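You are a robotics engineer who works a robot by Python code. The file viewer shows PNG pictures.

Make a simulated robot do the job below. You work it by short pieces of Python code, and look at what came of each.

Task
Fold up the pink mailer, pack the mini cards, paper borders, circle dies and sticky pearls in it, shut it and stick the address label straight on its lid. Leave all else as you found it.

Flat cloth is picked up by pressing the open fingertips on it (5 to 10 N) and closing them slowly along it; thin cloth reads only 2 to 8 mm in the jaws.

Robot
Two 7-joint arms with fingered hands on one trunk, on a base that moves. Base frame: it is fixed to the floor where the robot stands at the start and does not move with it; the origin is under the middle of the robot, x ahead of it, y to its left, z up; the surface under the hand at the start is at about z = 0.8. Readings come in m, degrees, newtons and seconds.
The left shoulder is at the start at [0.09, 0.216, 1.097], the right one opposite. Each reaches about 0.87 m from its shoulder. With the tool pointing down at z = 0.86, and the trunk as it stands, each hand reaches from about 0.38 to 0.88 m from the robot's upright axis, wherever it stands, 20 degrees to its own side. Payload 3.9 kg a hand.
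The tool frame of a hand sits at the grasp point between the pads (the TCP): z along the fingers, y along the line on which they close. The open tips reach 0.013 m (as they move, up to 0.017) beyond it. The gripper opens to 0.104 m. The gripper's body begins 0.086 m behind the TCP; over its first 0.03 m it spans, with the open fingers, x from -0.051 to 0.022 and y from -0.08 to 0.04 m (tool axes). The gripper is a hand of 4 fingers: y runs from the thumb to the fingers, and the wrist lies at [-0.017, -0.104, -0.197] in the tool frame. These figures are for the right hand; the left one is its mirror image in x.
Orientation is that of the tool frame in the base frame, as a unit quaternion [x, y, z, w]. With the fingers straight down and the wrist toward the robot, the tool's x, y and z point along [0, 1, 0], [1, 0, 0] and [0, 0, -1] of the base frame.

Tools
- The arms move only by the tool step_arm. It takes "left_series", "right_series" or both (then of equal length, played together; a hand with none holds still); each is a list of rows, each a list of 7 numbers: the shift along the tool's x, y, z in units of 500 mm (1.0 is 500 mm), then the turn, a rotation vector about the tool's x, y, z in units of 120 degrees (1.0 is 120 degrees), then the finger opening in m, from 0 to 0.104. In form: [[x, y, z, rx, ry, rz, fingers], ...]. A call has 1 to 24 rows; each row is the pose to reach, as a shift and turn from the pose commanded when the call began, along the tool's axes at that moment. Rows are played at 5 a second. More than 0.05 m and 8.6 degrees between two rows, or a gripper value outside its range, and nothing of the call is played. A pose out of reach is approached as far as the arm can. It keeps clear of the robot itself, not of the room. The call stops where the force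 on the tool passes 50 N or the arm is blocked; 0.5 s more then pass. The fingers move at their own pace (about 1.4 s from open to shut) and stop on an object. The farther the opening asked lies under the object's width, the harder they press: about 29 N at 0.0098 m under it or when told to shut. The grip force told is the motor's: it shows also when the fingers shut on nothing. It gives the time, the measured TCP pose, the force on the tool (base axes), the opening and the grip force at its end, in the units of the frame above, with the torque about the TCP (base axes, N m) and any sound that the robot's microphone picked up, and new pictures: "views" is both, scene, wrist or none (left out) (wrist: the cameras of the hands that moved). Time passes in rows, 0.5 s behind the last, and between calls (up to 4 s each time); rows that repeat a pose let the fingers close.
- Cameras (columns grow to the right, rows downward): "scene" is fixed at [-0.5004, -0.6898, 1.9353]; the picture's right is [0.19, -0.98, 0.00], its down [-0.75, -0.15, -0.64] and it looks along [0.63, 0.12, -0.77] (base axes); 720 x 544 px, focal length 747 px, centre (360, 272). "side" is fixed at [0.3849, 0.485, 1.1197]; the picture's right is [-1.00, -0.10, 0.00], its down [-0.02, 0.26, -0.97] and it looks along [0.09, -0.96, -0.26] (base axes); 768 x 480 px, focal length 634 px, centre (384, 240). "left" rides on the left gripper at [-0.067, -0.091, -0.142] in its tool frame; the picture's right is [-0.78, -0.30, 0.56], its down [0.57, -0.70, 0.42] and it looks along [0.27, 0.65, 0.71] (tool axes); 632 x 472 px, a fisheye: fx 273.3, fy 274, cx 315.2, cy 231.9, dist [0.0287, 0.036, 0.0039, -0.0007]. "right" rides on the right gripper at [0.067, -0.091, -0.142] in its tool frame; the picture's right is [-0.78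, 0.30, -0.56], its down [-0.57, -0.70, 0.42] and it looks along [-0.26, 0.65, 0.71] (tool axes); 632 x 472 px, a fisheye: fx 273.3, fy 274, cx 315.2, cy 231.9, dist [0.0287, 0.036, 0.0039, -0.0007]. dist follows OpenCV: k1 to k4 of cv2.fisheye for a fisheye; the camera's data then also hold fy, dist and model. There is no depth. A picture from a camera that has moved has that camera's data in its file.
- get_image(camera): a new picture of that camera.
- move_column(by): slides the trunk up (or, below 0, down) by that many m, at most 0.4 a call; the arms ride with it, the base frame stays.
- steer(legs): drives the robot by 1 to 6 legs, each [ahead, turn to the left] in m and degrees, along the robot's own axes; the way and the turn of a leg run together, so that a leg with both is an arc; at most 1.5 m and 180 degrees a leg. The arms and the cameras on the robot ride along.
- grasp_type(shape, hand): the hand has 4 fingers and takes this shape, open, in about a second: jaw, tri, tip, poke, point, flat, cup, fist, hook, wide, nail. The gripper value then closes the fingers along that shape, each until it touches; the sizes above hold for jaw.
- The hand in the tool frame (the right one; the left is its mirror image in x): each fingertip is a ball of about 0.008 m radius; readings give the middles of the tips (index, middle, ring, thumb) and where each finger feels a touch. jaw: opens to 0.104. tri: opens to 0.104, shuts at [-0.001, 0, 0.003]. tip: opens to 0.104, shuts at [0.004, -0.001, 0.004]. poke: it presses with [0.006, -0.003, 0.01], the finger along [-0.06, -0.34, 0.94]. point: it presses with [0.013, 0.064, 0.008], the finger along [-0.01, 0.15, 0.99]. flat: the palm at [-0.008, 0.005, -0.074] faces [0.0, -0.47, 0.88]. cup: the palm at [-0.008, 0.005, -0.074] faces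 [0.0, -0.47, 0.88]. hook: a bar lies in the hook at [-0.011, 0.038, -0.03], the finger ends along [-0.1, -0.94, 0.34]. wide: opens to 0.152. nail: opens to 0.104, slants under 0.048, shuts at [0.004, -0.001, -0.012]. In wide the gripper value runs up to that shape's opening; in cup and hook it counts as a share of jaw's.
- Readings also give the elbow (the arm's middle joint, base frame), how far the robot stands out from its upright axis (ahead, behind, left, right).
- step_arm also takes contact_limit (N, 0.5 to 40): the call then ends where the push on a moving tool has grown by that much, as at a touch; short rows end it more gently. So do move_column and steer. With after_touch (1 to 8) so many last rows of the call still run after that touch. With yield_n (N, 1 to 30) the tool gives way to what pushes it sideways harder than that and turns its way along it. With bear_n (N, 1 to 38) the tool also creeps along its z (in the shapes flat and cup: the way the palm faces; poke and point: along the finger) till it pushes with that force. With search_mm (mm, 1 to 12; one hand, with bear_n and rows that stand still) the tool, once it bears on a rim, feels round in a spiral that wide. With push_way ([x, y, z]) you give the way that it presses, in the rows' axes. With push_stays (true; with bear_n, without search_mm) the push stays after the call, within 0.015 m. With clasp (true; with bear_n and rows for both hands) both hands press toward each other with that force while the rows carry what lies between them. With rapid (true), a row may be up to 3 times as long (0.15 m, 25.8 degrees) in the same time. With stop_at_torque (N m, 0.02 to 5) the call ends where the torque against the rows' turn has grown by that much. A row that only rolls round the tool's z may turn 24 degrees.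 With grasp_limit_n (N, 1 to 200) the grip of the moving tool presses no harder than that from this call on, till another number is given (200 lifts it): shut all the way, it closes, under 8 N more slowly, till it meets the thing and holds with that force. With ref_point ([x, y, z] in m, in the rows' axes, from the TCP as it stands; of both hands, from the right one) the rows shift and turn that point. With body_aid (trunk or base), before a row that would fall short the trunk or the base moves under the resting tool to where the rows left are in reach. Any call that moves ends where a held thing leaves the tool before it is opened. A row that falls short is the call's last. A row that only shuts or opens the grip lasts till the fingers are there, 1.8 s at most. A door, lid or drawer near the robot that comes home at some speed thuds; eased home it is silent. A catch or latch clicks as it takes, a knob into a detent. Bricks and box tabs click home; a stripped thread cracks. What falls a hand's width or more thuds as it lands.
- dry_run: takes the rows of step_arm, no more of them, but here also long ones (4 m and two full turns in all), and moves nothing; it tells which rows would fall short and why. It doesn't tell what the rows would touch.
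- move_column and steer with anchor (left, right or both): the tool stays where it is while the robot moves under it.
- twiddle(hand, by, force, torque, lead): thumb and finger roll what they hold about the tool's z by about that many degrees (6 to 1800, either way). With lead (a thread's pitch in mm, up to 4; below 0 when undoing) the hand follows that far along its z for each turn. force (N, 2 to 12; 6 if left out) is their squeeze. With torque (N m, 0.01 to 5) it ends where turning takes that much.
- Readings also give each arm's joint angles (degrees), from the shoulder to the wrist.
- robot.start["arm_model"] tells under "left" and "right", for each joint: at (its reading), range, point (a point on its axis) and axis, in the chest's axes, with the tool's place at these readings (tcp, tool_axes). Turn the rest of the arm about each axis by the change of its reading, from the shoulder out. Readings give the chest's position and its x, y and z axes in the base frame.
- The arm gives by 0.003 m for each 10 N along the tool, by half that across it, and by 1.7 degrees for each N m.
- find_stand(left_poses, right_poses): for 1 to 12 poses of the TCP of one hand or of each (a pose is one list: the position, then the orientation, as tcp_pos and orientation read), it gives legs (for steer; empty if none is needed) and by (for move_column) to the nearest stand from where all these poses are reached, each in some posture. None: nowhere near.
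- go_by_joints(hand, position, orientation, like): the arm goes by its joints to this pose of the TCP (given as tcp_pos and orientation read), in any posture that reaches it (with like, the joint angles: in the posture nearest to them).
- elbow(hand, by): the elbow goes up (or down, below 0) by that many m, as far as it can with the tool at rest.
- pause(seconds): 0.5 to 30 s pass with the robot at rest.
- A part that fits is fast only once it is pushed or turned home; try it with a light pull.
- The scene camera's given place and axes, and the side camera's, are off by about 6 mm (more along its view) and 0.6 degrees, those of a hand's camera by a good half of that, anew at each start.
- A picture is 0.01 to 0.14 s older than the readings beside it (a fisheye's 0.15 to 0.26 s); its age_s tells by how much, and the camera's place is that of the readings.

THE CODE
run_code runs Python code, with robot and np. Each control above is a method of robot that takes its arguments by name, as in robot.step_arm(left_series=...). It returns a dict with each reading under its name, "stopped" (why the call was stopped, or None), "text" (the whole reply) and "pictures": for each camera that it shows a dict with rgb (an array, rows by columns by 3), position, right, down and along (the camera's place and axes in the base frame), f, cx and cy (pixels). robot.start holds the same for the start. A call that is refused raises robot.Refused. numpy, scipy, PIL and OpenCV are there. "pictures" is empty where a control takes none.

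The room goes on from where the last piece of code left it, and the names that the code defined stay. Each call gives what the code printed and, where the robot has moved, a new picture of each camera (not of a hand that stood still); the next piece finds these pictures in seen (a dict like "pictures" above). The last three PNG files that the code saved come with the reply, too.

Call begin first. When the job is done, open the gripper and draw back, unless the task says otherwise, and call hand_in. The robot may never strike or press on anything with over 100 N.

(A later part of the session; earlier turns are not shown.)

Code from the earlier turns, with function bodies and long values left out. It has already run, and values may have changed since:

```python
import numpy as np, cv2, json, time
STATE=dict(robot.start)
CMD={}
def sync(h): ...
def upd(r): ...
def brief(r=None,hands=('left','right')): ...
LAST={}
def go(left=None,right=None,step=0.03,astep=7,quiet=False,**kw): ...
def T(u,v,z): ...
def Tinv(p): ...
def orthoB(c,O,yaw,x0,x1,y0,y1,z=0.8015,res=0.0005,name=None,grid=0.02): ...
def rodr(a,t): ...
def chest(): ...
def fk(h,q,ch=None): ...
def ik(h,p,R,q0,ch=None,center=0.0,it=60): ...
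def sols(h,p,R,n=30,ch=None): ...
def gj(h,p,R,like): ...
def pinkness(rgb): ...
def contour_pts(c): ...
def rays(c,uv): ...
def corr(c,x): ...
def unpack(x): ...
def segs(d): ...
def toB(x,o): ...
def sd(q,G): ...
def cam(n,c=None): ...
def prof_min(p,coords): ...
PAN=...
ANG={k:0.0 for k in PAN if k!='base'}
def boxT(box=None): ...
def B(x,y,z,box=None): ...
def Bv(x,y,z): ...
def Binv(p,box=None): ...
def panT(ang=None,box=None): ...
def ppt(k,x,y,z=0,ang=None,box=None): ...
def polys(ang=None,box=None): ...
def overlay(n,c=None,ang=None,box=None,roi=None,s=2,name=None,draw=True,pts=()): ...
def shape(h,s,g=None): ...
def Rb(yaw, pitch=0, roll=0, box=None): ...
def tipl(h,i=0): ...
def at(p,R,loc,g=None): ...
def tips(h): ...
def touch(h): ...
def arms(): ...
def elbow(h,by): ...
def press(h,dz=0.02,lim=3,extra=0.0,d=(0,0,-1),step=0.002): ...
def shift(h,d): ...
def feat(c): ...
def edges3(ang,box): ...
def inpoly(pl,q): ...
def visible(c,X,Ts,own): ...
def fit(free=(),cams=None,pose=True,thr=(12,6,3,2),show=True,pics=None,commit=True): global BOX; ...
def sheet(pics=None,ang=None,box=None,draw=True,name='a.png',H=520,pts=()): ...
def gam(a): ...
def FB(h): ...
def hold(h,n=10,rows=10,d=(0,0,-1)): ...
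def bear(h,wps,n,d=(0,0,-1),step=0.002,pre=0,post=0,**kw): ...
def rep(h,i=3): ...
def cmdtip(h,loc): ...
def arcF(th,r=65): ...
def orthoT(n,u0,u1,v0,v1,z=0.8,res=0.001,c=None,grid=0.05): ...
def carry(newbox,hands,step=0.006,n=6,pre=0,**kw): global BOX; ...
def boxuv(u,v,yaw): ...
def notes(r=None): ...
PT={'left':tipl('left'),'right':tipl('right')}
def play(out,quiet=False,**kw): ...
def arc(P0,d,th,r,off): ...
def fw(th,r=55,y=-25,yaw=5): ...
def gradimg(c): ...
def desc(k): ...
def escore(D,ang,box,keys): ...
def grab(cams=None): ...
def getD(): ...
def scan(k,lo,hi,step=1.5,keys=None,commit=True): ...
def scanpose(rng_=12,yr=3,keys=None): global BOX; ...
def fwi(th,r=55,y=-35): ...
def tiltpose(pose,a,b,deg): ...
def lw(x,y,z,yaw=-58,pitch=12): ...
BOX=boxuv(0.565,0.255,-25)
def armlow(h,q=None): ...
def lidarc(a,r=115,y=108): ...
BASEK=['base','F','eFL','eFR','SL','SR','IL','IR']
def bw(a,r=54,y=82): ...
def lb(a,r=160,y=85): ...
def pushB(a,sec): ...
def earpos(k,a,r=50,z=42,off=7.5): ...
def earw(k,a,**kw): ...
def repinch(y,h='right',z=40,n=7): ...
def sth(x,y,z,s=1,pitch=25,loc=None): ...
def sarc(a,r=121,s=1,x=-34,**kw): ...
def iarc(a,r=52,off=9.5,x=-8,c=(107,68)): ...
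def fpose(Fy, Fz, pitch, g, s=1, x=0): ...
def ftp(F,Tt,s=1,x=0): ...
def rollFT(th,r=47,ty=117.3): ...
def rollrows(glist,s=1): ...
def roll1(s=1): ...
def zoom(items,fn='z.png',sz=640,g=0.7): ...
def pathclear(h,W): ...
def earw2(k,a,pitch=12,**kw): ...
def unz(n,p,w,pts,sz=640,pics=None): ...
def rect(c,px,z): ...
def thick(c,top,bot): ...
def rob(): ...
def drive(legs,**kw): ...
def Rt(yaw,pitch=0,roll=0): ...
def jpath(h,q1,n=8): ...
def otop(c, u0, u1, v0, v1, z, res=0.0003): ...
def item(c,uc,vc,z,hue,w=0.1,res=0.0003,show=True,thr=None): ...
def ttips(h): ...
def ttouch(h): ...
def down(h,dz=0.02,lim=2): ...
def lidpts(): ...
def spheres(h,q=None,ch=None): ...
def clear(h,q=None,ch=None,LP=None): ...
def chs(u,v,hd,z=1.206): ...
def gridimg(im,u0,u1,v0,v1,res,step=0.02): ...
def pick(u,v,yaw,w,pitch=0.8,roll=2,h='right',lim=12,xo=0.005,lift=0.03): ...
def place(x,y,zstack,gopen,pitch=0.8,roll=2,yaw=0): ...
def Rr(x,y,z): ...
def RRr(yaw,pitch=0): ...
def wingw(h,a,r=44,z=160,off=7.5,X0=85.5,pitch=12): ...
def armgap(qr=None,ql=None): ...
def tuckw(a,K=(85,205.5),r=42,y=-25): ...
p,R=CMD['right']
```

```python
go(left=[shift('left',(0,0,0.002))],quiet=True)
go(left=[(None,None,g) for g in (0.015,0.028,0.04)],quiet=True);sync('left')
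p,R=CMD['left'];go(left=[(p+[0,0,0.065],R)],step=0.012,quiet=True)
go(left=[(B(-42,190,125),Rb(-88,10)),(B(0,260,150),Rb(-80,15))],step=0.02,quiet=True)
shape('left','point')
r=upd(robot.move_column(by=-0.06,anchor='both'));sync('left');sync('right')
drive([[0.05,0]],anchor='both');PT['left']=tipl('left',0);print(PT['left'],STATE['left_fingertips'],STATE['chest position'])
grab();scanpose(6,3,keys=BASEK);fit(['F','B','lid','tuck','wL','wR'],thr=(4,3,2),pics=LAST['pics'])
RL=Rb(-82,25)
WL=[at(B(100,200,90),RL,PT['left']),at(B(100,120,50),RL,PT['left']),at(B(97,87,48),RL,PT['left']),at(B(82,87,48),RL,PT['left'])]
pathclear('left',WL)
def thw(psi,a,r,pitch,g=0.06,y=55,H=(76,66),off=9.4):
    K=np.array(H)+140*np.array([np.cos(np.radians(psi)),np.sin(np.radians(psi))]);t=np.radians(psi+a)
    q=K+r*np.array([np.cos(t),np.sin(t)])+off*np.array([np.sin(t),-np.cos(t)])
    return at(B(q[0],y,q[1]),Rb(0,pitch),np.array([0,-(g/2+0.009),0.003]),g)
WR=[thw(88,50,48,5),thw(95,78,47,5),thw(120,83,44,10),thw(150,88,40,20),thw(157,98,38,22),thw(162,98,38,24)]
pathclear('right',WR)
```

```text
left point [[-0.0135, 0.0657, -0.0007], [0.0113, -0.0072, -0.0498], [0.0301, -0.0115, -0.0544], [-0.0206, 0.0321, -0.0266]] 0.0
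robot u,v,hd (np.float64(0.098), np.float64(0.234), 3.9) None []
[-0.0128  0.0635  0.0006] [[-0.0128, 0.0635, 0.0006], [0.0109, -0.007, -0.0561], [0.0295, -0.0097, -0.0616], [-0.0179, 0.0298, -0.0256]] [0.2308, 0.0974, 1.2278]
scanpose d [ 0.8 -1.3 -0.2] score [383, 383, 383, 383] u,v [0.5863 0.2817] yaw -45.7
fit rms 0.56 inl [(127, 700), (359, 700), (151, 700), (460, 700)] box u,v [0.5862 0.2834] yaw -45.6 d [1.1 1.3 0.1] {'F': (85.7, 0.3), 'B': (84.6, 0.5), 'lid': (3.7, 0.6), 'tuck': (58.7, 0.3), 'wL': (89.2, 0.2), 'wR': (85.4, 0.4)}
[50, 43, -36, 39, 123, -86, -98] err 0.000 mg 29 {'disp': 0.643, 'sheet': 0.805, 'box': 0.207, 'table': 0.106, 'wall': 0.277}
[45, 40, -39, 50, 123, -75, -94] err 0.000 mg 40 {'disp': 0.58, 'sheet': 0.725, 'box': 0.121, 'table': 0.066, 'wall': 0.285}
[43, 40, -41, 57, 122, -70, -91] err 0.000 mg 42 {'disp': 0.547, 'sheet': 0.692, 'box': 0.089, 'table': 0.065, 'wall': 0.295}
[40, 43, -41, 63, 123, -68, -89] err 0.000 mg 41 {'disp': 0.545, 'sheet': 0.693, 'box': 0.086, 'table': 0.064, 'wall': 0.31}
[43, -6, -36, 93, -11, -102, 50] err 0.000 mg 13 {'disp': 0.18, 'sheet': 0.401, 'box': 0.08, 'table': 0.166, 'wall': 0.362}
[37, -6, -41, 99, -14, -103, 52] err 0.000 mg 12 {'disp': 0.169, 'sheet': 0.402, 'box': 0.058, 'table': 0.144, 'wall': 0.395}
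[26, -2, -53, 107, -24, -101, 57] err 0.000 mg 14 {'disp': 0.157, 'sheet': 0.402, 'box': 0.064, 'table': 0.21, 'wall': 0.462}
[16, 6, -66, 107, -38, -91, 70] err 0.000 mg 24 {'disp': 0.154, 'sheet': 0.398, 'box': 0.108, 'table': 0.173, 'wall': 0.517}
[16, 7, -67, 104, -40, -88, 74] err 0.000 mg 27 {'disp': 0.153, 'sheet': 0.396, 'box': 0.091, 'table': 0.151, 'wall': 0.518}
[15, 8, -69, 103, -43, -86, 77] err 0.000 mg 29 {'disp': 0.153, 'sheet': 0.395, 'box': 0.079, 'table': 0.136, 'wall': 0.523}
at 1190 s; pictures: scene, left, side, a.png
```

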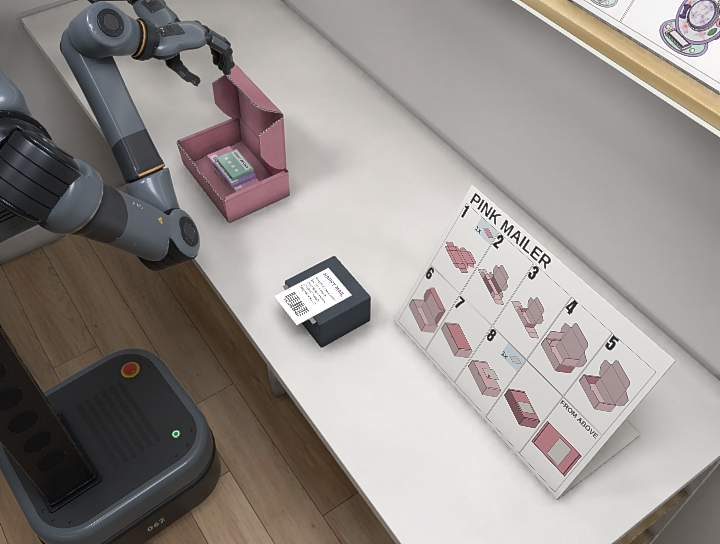

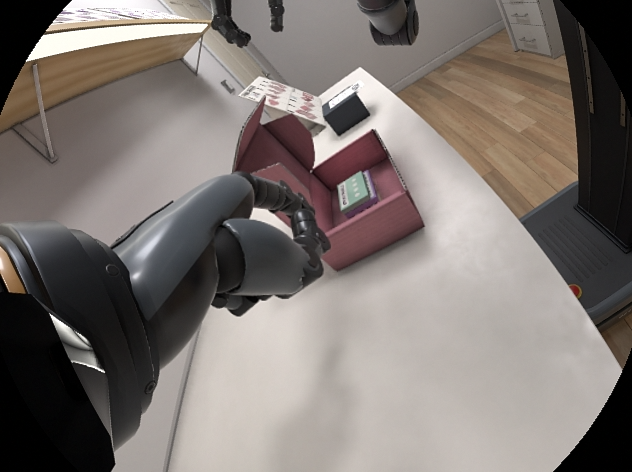

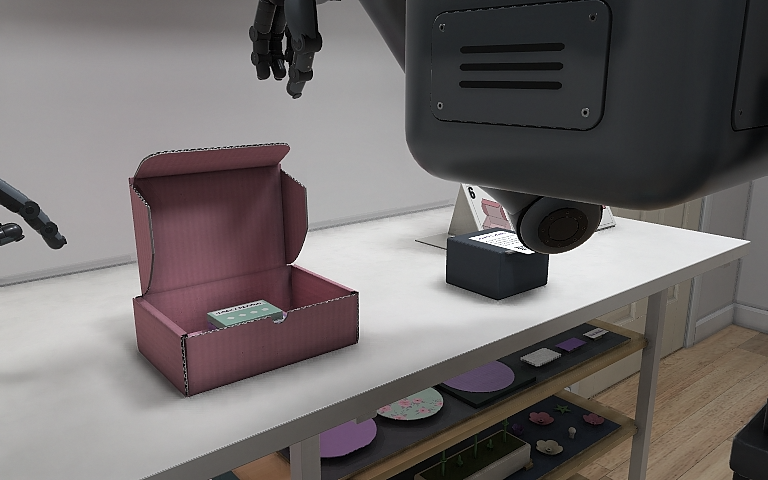

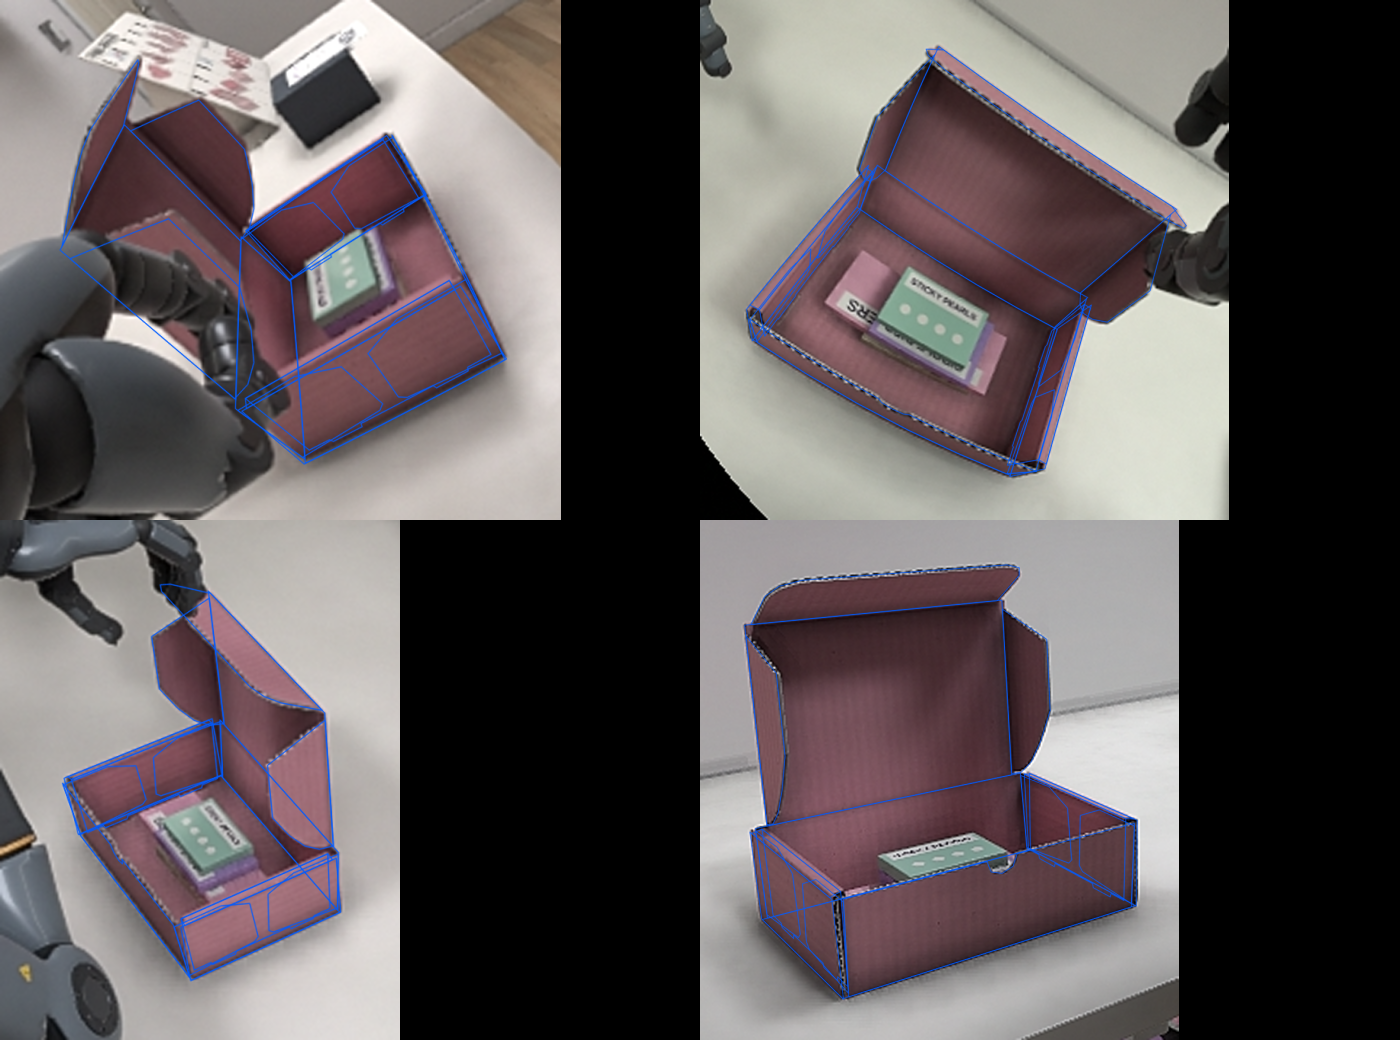

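```python
import inspect
print(ANG, BOX)
print(WL, WR)
P=grab(['scene','side','left','right'])
from PIL import Image
```

```text
{'F': 85.6706734878964, 'B': 84.62130022557281, 'lid': 3.7164790768516127, 'tuck': 58.68325220039367, 'eFL': 90, 'eBL': 90, 'SL': 88.5, 'rL': 78, 'IL': 103, 'wL': 89.24330780426943, 'eFR': 90, 'eBR': 90, 'SR': 88.5, 'rR': 78, 'IR': 103, 'wR': 85.38686403988878} [np.float64(0.6174477859367846), np.float64(-0.20670525400914203), np.float64(-45.64652218498043)]
[(array([ 0.8758, -0.1004,  0.8637]), Rotation.from_matrix(array([[ 0.7918, -0.5536, -0.2581],
                            [-0.6108, -0.7176, -0.3346],
                            [ 0.    ,  0.4226, -0.9063]])), None), (array([ 0.8186, -0.1564,  0.8237]), Rotation.from_matrix(array([[ 0.7918, -0.5536, -0.2581],
                            [-0.6108, -0.7176, -0.3346],
                            [ 0.    ,  0.4226, -0.9063]])), None), (array([ 0.7929, -0.1773,  0.8217]), Rotation.from_matrix(array([[ 0.7918, -0.5536, -0.2581],
                            [-0.6108, -0.7176, -0.3346],
                            [ 0.    ,  0.4226, -0.9063]])), None), (array([ 0.7824, -0.1666,  0.8217]), Rotation.from_matrix(array([[ 0.7918, -0.5536, -0.2581],
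                            [-0.6108, -0.7176, -0.3346],
                            [ 0.    ,  0.4226, -0.9063]])), None)] [(array([ 0.7198, -0.2327,  1.0514]), Rotation.from_matrix(array([[ 0.715 ,  0.6964,  0.0609],
                            [ 0.6991, -0.7123, -0.0623],
                            [-0.    ,  0.0872, -0.9962]])), 0.06), (array([ 0.6965, -0.2089,  1.0269]), Rotation.from_matrix(array([[ 0.715 ,  0.6964,  0.0609],
                            [ 0.6991, -0.7123, -0.0623],
                            [-0.    ,  0.0872, -0.9962]])), 0.06), (array([ 0.6566, -0.168 ,  0.9884]), Rotation.from_matrix(array([[ 0.715 ,  0.6885,  0.1214],
                            [ 0.6991, -0.7042, -0.1242],
                            [ 0.    ,  0.1736, -0.9848]])), 0.06), (array([ 0.6297, -0.1405,  0.9232]), Rotation.from_matrix(array([[ 0.715 ,  0.6569,  0.2391],
                            [ 0.6991, -0.6719, -0.2446],
                            [ 0.    ,  0.342 , -0.9397]])), 0.06), (array([ 0.6311, -0.142 ,  0.9038]), Rotation.from_matrix(array([[ 0.715 ,  0.6482,  0.2619],
                            [ 0.6991, -0.663 , -0.2679],
                            [ 0.    ,  0.3746, -0.9272]])), 0.06), (array([ 0.6298, -0.1407,  0.8921]), Rotation.from_matrix(array([[ 0.715 ,  0.6386,  0.2843],
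                            [ 0.6991, -0.6532, -0.2908],
                            [ 0.    ,  0.4067, -0.9135]])), 0.06)]
at 1190 s; pictures: none, as the robot has not moved
```

```python
for n in ['scene','side','right']:
    Image.fromarray(LAST['pics'][n]['rgb']).save(n+'_now.png')
brief()
print(PAN)
```

```text
left p [ 0.8011 -0.0237  0.9511] F [-0.2, -0.1, 0.4] T [0.0, 0.02, 0.0] open 0.0 gf 0.1
right p [ 0.5666 -0.2126  1.1178] F [0.5, 0.1, 0.3] T [-0.04, 0.0, 0.0] open 0.0354 gf 0.0
{'base': (None, None, None, [(-72, -108.6), (72, -108.6), (72, 108.6), (-72, 108.6)]), 'F': ('base', (-72, 0), (-1, 0), [(-72, -105), (-137, -105), (-137, -11), (-129, -8), (-126, 0), (-129, 8), (-137, 11), (-137, 105), (-72, 105)]), 'B': ('base', (72, 0), (1, 0), [(72, -105), (137, -105), (137, 105), (72, 105)]), 'lid': ('B', (137, 0), (1, 0), [(137, -97), (277, -97), (277, 97), (137, 97)]), 'tuck': ('lid', (277, 0), (1, 0), [(277, -93), (318, -93), (331, -87), (337, -74), (337, 74), (331, 87), (318, 93), (277, 93)]), 'eFL': ('F', (0, 105), (0, 1), [(-74.5, 105), (-74.5, 168), (-78, 172.5), (-119, 172.5), (-132, 148), (-135, 105)]), 'eBL': ('B', (0, 105), (0, 1), [(74.5, 105), (74.5, 168), (78, 172.5), (119, 172.5), (132, 148), (135, 105)]), 'SL': ('base', (0, 108.6), (0, 1), [(-73, 108.6), (-73, 173.4), (73, 173.4), (73, 108.6)]), 'rL': ('SL', (0, 173.4), (0, 1), [(-69.5, 173.4), (-69, 180.6), (69, 180.6), (69.5, 173.4)]), 'IL': ('rL', (0, 180.6), (0, 1), [(-69, 180.6), (-66, 243.5), (-50, 243.5), (-49, 246.5), (-27, 246.5), (-26, 243.5), (26, 243.5), (27, 246.5), (49, 246.5), (50, 243.5), (66, 243.5), (69, 180.6)]), 'wL': ('lid', (0, 97), (0, 1), [(138, 97), (142, 111), (153, 125), (172, 139), (198, 153), (252, 153), (270, 97)]), 'eFR': ('F', (0, -105), (0, -1), [(-74.5, -105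), (-74.5, -168), (-78, -172.5), (-119, -172.5), (-132, -148), (-135, -105)]), 'eBR': ('B', (0, -105), (0, -1), [(74.5, -105), (74.5, -168), (78, -172.5), (119, -172.5), (132, -148), (135, -105)]), 'SR': ('base', (0, -108.6), (0, -1), [(-73, -108.6), (-73, -173.4), (73, -173.4), (73, -108.6)]), 'rR': ('SR', (0, -173.4), (0, -1), [(-69.5, -173.4), (-69, -180.6), (69, -180.6), (69.5, -173.4)]), 'IR': ('rR', (0, -180.6), (0, -1), [(-69, -180.6), (-66, -243.5), (-50, -243.5), (-49, -246.5), (-27, -246.5), (-26, -243.5), (26, -243.5), (27, -246.5), (49, -246.5), (50, -243.5), (66, -243.5), (69, -180.6)]), 'wR': ('lid', (0, -97), (0, -1), [(138, -97), (142, -111), (153, -125), (172, -139), (198, -153), (252, -153), (270, -97)])}
at 1190 s; pictures: scene_now.png, side_now.png, right_now.png
```

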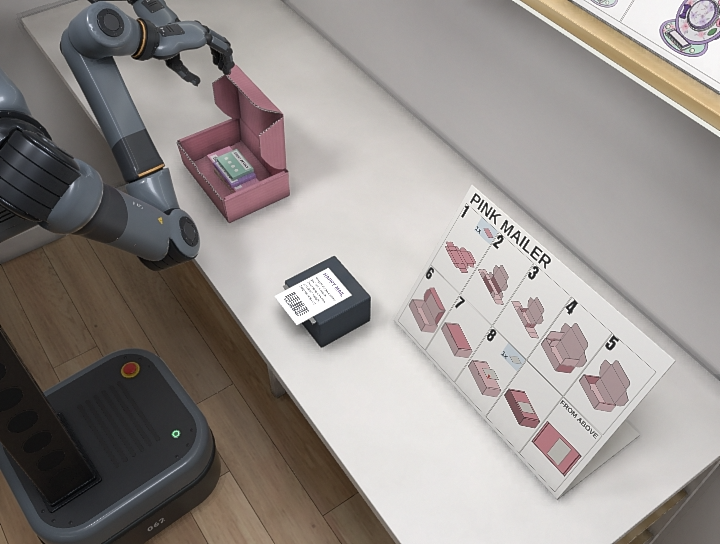

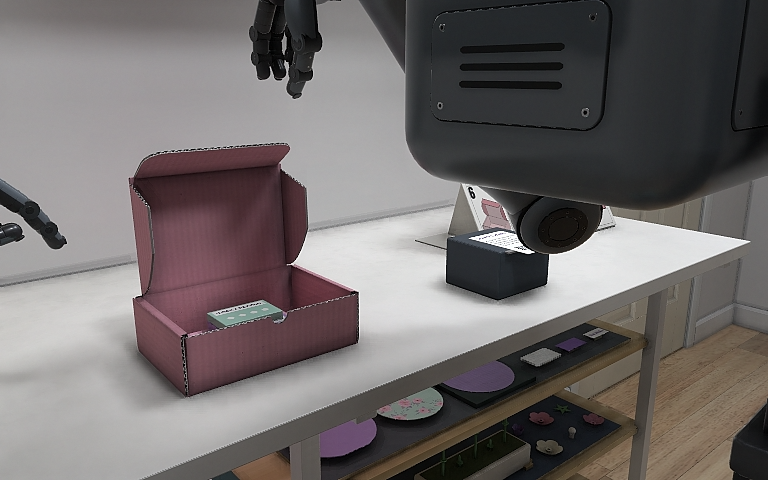

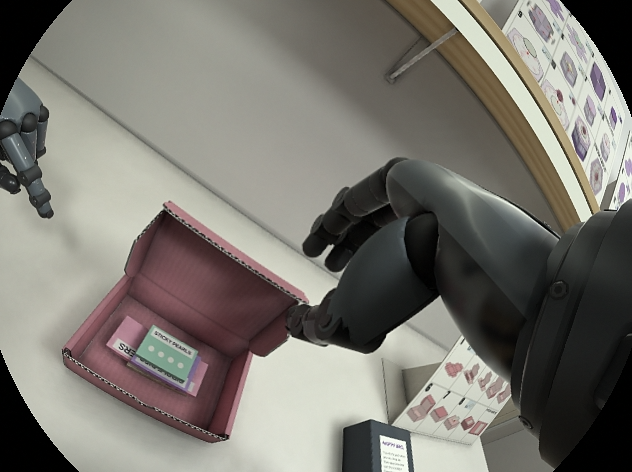

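```python
go(left=WL[:3],step=0.025)
rep('left',0)
grab(); fit(['F','B','lid','tuck','wL','wR'],thr=(4,3,2),pics=LAST['pics'])
```

```text
left p [ 0.7923 -0.1787  0.82  ] F [0.5, 0.3, 0.4] T [-0.01, -0.02, -0.01] open 0.0 gf 0.1
left tip [97.9 85.5 46.1] F [0.1 0.6 0.4] touch None open 0.0 
fit rms 0.74 inl [(357, 700), (368, 700), (144, 700), (378, 700)] box u,v [0.5855 0.2838] yaw -45.4 d [-0.2  0.8  0.3] {'F': (87.2, 0.1), 'B': (89.1, 0.2), 'lid': (-3.1, 0.4), 'tuck': (60.9, 0.2), 'wL': (89.0, 0.3), 'wR': (86.8, 0.4)}
at 1193 s; pictures: scene, left, side, a.png
```

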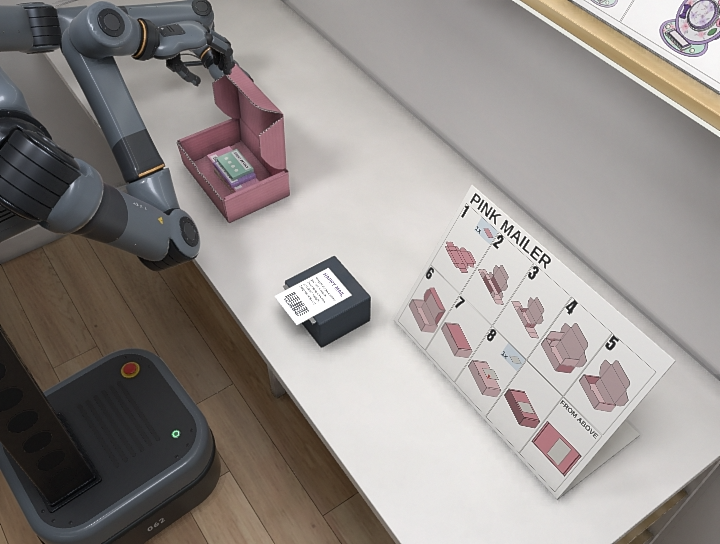

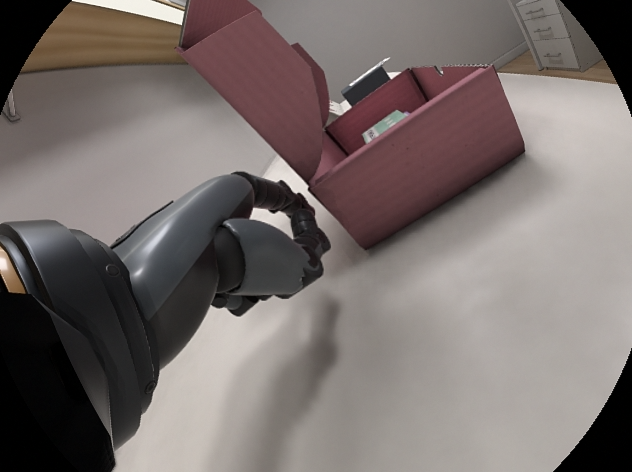

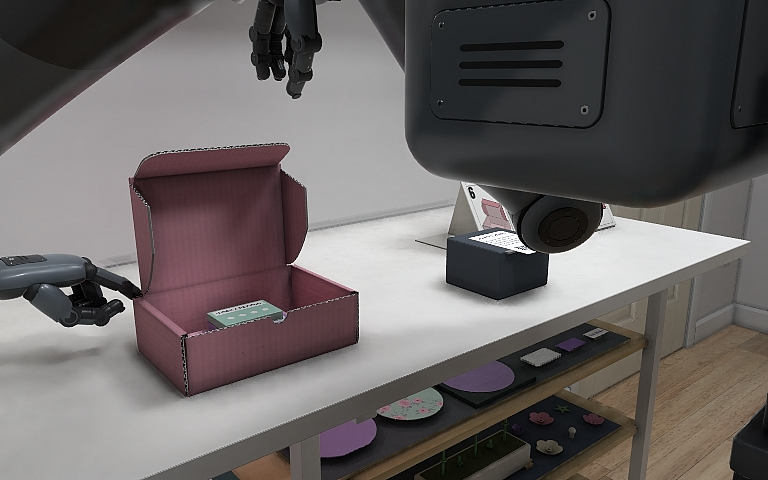

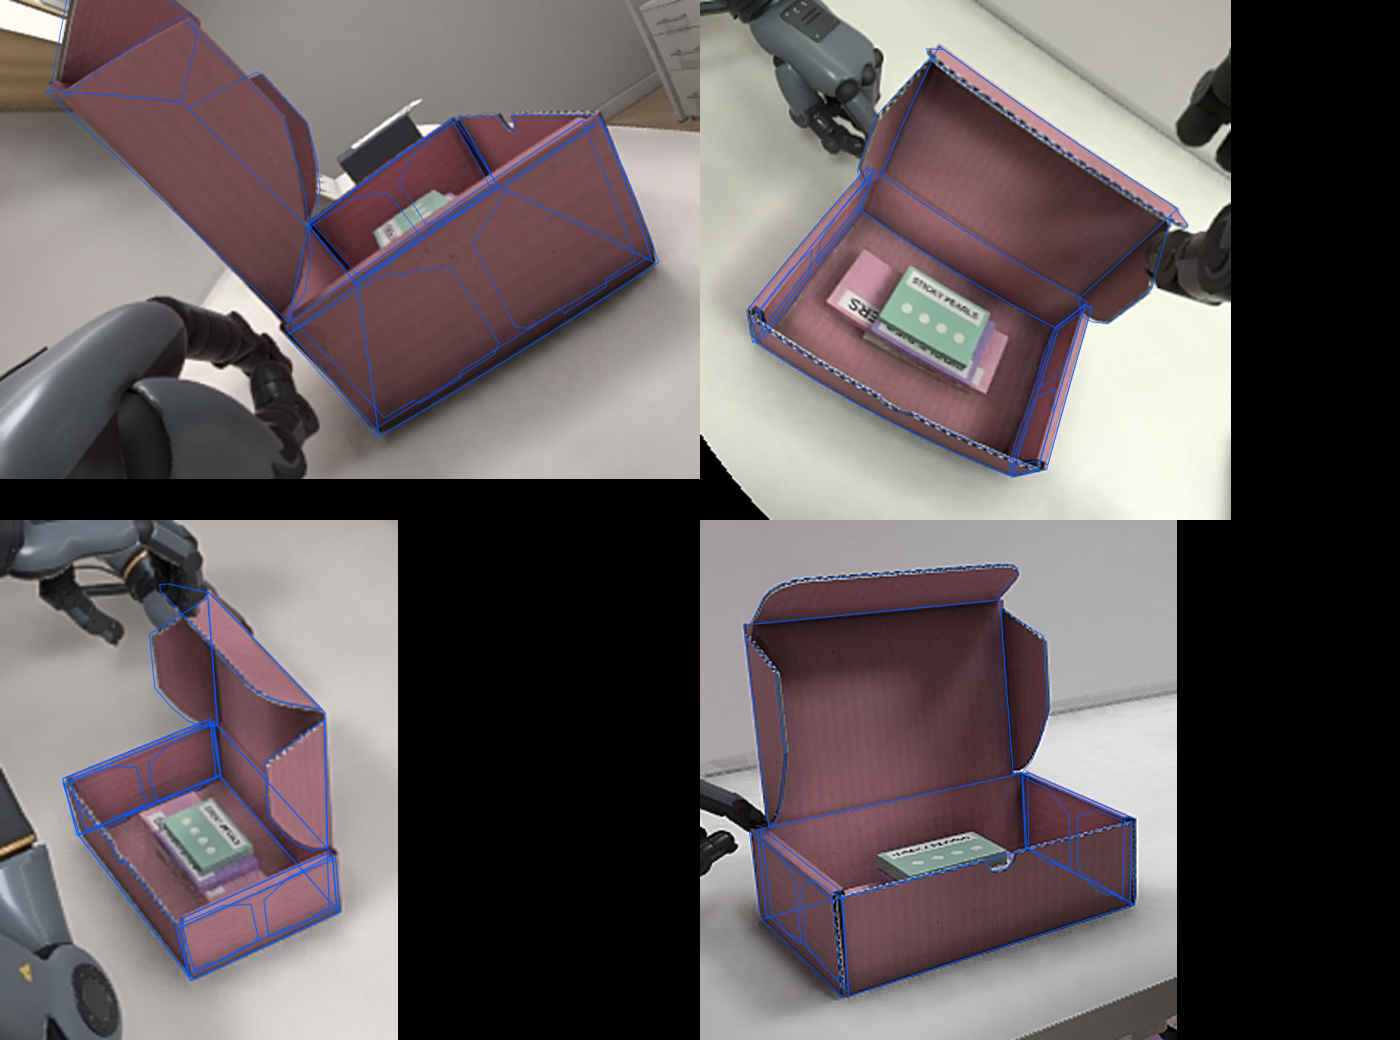

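```python
w=at(B(83,85,46),RL,PT['left'])
go(left=w,step=0.002,contact_limit=1.5,quiet=True); rep('left',0)
print(tips('left'))
H0=(73.5,66)
w0=thw(86,50,48,5,H=H0,off=25)
go(right=[(B(20,20,300),w0[1],0.06),w0],step=0.025)
rep('right'); print(tips('right'), STATE['right_joint angles'], armgap())
```

```text
left tip [80.2 85.9 46.6] F [1.2 0.4 0.5] touch [[70.1, 101.2, 67.0], None, None, None] open 0.0961 
[[ 80.2  85.9  46.6]
 [ 92.8 175.2  68. ]
 [110.6 182.3  71.9]
 [ 70.4 125.5  55.9]]
!! right off by 0.1053 m 1.3 deg
 [0.0003, -0.0384, 0.003]]
right_joint angles: [36.2, -10.6, -36.7, 111.7, -21.4, -115.4, 41.0]
right_elbow: [0.3339, -0.1658, 1.0083]
right hand out of reach, approached as far as the arm can: row 4 (row 4: the arm would meet the robot's body; short by 0.006 m and 1.0 degrees)
right joints allow a turn about the tool's z of: [0.0, -260.0]
trunk travel left (down, up): [-0.681, 0.259]
robot x, y, heading: [0.2331, 0.0989, -40.4]
stands out: [0.638, 0.24, 0.456, 0.296]
chest position: [0.2324, 0.0975, 1.227]
chest axes: [[0.7595, -0.6505, -0.0002], [0.6505, 0.7595, -0.0002], [0.0003, 0.0, 1.0]]
right p [ 0.6383 -0.2068  1.1018] F [-0.5, -0.2, 0.0] T [-0.03, 0.01, 0.0] open 0.0581 gf 0.1
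NOTE ["right hand out of reach, approached as far as the arm can: row 4 (row 4: the arm would meet the robot's body; short by 0.006 m and 1.0 degrees)"]
right tip [-22.4  14.7 294.6] F [-0.2 -0.5  0. ] touch None open 0.0581 
[[ 52.7  24.3 302.1]
 [ 53.9   3.1 301.7]
 [ 53.4 -19.4 306.5]
 [-22.4  14.7 294.6]] [36.2, -10.6, -36.7, 111.7, -21.4, -115.4, 41.0] 0.169
at 1197 s; pictures: scene, right, left, side
```

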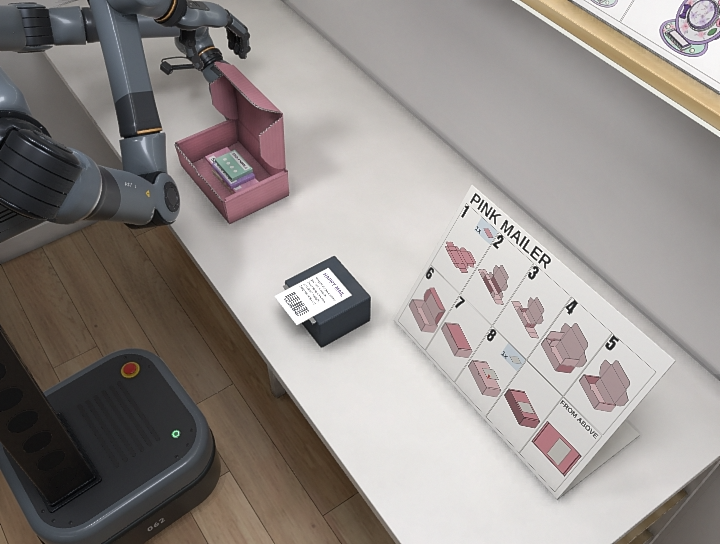

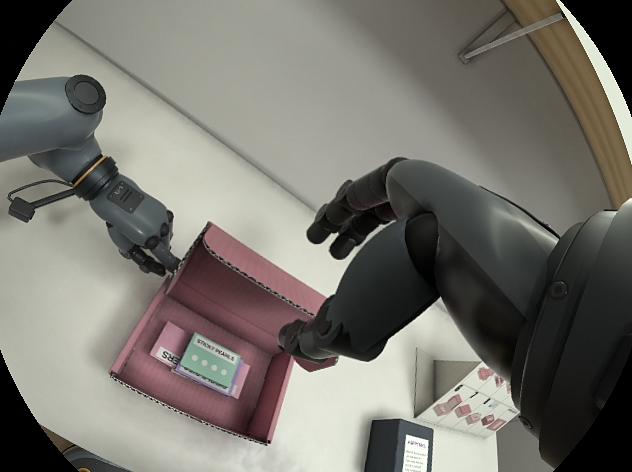

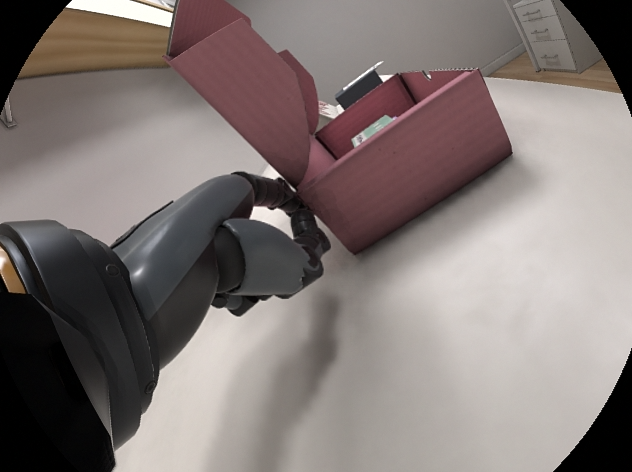

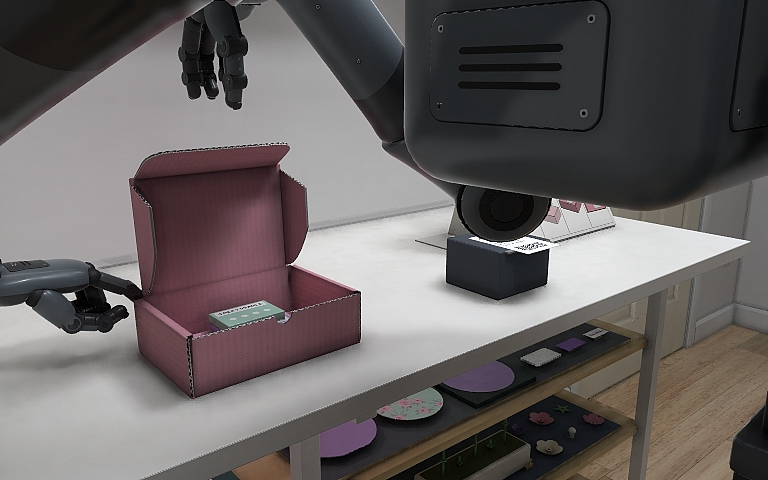

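```python
sync('right');sync('left')
grab(); scanpose(9,3,keys=BASEK); fit(['F','B','lid','tuck','wL','wR'],thr=(4,3,2),pics=LAST['pics'])
print(tips('left'))
for pit in (12,20):
    print(pit)
    pathclear('right',[thw(86,50,48,pit,H=H0,off=40),thw(86,55,48,pit,H=H0,off=12),thw(95,78,47,pit,H=H0),thw(120,83,44,pit,H=H0),thw(150,88,40,20,H=H0)])
```

```text
scanpose d [-4.8  0.7  1.8] score [359, 359, 359, 359] u,v [0.5815 0.281 ] yaw -43.6
fit rms 0.68 inl [(358, 692), (391, 674), (143, 700), (395, 700)] box u,v [0.5809 0.283 ] yaw -43.9 d [ 0.9  1.9 -0.3] {'F': (87.8, 0.2), 'B': (87.9, 0.2), 'lid': (-1.8, 0.3), 'tuck': (60.6, 0.2), 'wL': (94.3, 2.7), 'wR': (87.4, 0.4)}
[[ 87.2  84.8  46.2]
 [102.3 173.6  67.6]
 [120.3 180.3  71.5]
 [ 78.5 124.6  55.5]]
12
[43, -9, -33, 93, -18, -97, 45] err 0.000 mg 14 {'disp': 0.189, 'sheet': 0.413, 'box': 0.101, 'table': 0.165, 'wall': 0.357}
[37, -9, -37, 97, -21, -97, 46] err 0.000 mg 14 {'disp': 0.18, 'sheet': 0.413, 'box': 0.077, 'table': 0.147, 'wall': 0.38}
[30, -8, -43, 103, -24, -98, 48] err 0.000 mg 15 {'disp': 0.174, 'sheet': 0.415, 'box': 0.062, 'table': 0.181, 'wall': 0.418}
[20, -5, -53, 109, -30, -98, 53] err 0.000 mg 17 {'disp': 0.175, 'sheet': 0.421, 'box': 0.071, 'table': 0.233, 'wall': 0.475}
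[10, 4, -64, 109, -42, -87, 66] err 0.000 mg 27 {'disp': 0.178, 'sheet': 0.42, 'box': 0.113, 'table': 0.173, 'wall': 0.526}
20
[40, -6, -38, 97, -23, -92, 48] err 0.000 mg 17 {'disp': 0.172, 'sheet': 0.401, 'box': 0.095, 'table': 0.153, 'wall': 0.373}
[35, -5, -42, 101, -26, -93, 50] err 0.000 mg 18 {'disp': 0.164, 'sheet': 0.4, 'box': 0.074, 'table': 0.177, 'wall': 0.396}
[28, -4, -48, 105, -30, -94, 52] err 0.000 mg 19 {'disp': 0.159, 'sheet': 0.403, 'box': 0.065, 'table': 0.168, 'wall': 0.433}
[19, -1, -57, 111, -36, -94, 57] err 0.000 mg 21 {'disp': 0.163, 'sheet': 0.409, 'box': 0.083, 'table': 0.222, 'wall': 0.49}
[11, 5, -65, 109, -42, -88, 66] err 0.000 mg 27 {'disp': 0.173, 'sheet': 0.416, 'box': 0.113, 'table': 0.173, 'wall': 0.526}
at 1197 s; pictures: a.png
```

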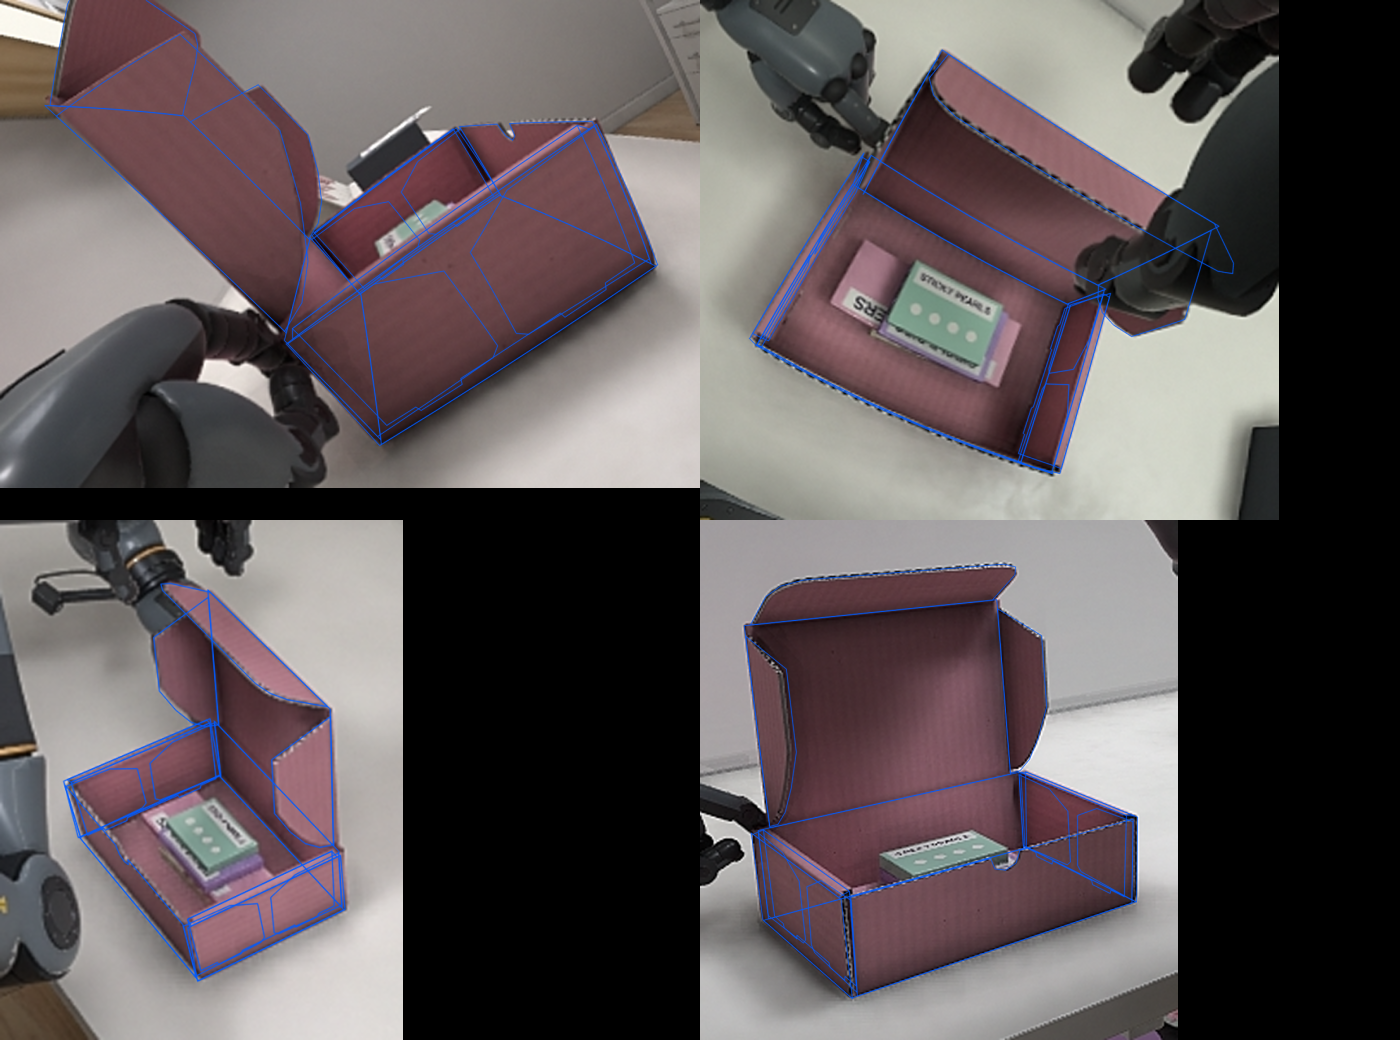

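```python
H0=(74.5,66); YP=66
def tw(psi,a,r,pit,off=9.4): return thw(psi,a,r,pit,y=YP,H=H0,off=off)
go(right=[tw(86,55,48,16,off=45),tw(86,60,48,16,off=16)],step=0.02)
rep('right')
go(right=[tw(86,60,48,16),tw(88,70,48,16)],step=0.003,contact_limit=4,quiet=True)
rep('right'); rep('left',0)
```

```text
right p [ 0.7246 -0.2147  1.0585] F [-0.1, -0.4, 0.6] T [0.0, 0.0, -0.03] open 0.0584 gf 0.1
right tip [ 52.   69.2 245.1] F [ 0.2 -0.4  0.6] touch None open 0.0584 
right tip [ 38.6  64.1 232.7] F [0.2 0.3 1.7] touch [None, None, None, [35.6, 67.1, 222.1]] open 0.0631 
left tip [87.7 84.1 45.4] F [ 0.1  0.1 -0.3] touch [[77.2, 102.0, 67.3], None, None, None] open 0.0002
at 1201 s; pictures: scene, right, left, side
```

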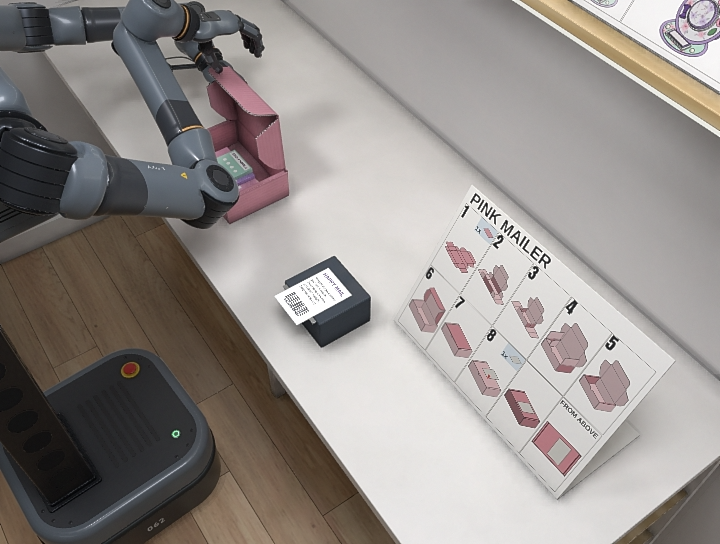

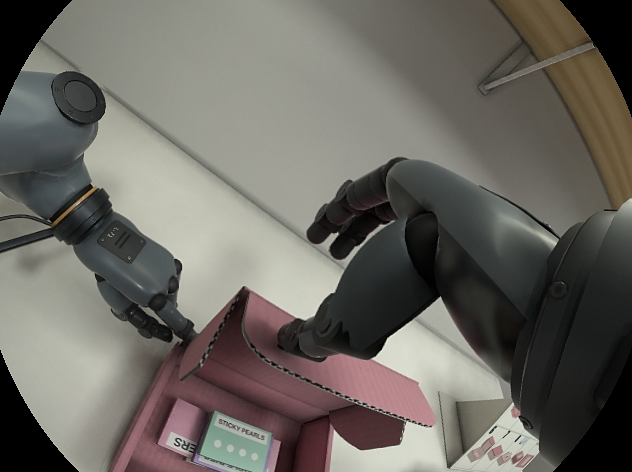

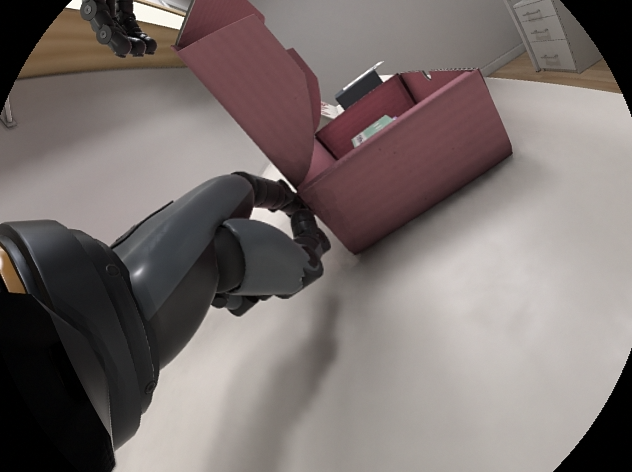

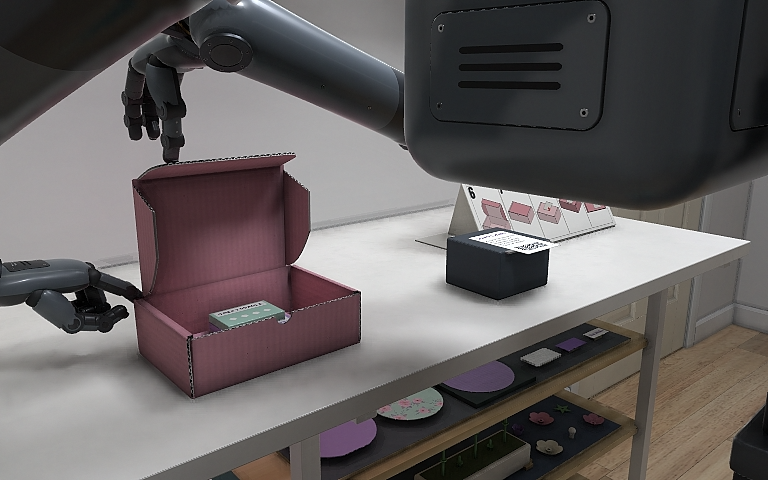

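```python
def lidpath(p0,p1,n):
    return [tw(*[a+(b-a)*t for a,b in zip(p0,p1)]) for t in np.linspace(0,1,n+1)[1:]]
go(right=lidpath((88,70,48,16),(96,77,47,16),4),step=0.006,quiet=True); rep('right')
go(right=lidpath((96,77,47,16),(112,81,45,16),8),step=0.007,quiet=True); rep('right'); rep('left',0)
grab()
ANG['lid']=112-ANG['B'];ANG['tuck']=81
scan('lid',10,40,1,keys=['lid','wL','wR']);scan('tuck',60,100,1.5)
fit(['lid','tuck','wL','wR'],thr=(4,3,2),pics=LAST['pics'])
```

```text
right tip [ 15.9  64.  222.1] F [0.4 0.3 1.7] touch [None, None, None, [13.6, 68.5, 212.1]] open 0.0598 
right tip [-25.8  65.5 197. ] F [ 0.1 -0.1  2.3] touch [None, None, None, [-28.5, 69.3, 185.5]] open 0.0619 
left tip [87.5 84.  45.6] F [ 1.   0.4 -0.1] touch None open 0.0002 
scan lid [(28.0, 128.4), (39.0, 80.1), (14.0, 53.2)] median 73.6
scan tuck [(72.0, 71.5), (99.0, 43.2)] median 44.5
fit rms 0.84 inl [(323, 700), (454, 618), (95, 700), (323, 700)] box u,v [0.579  0.2803] yaw -43.6 d [-3.2 -0.6  0.3] {'lid': (26.6, 0.0), 'tuck': (76.9, 0.2), 'wL': (63.5, 0.3), 'wR': (87.4, 0.5)}
at 1206 s; pictures: scene, right, side, a.png
```

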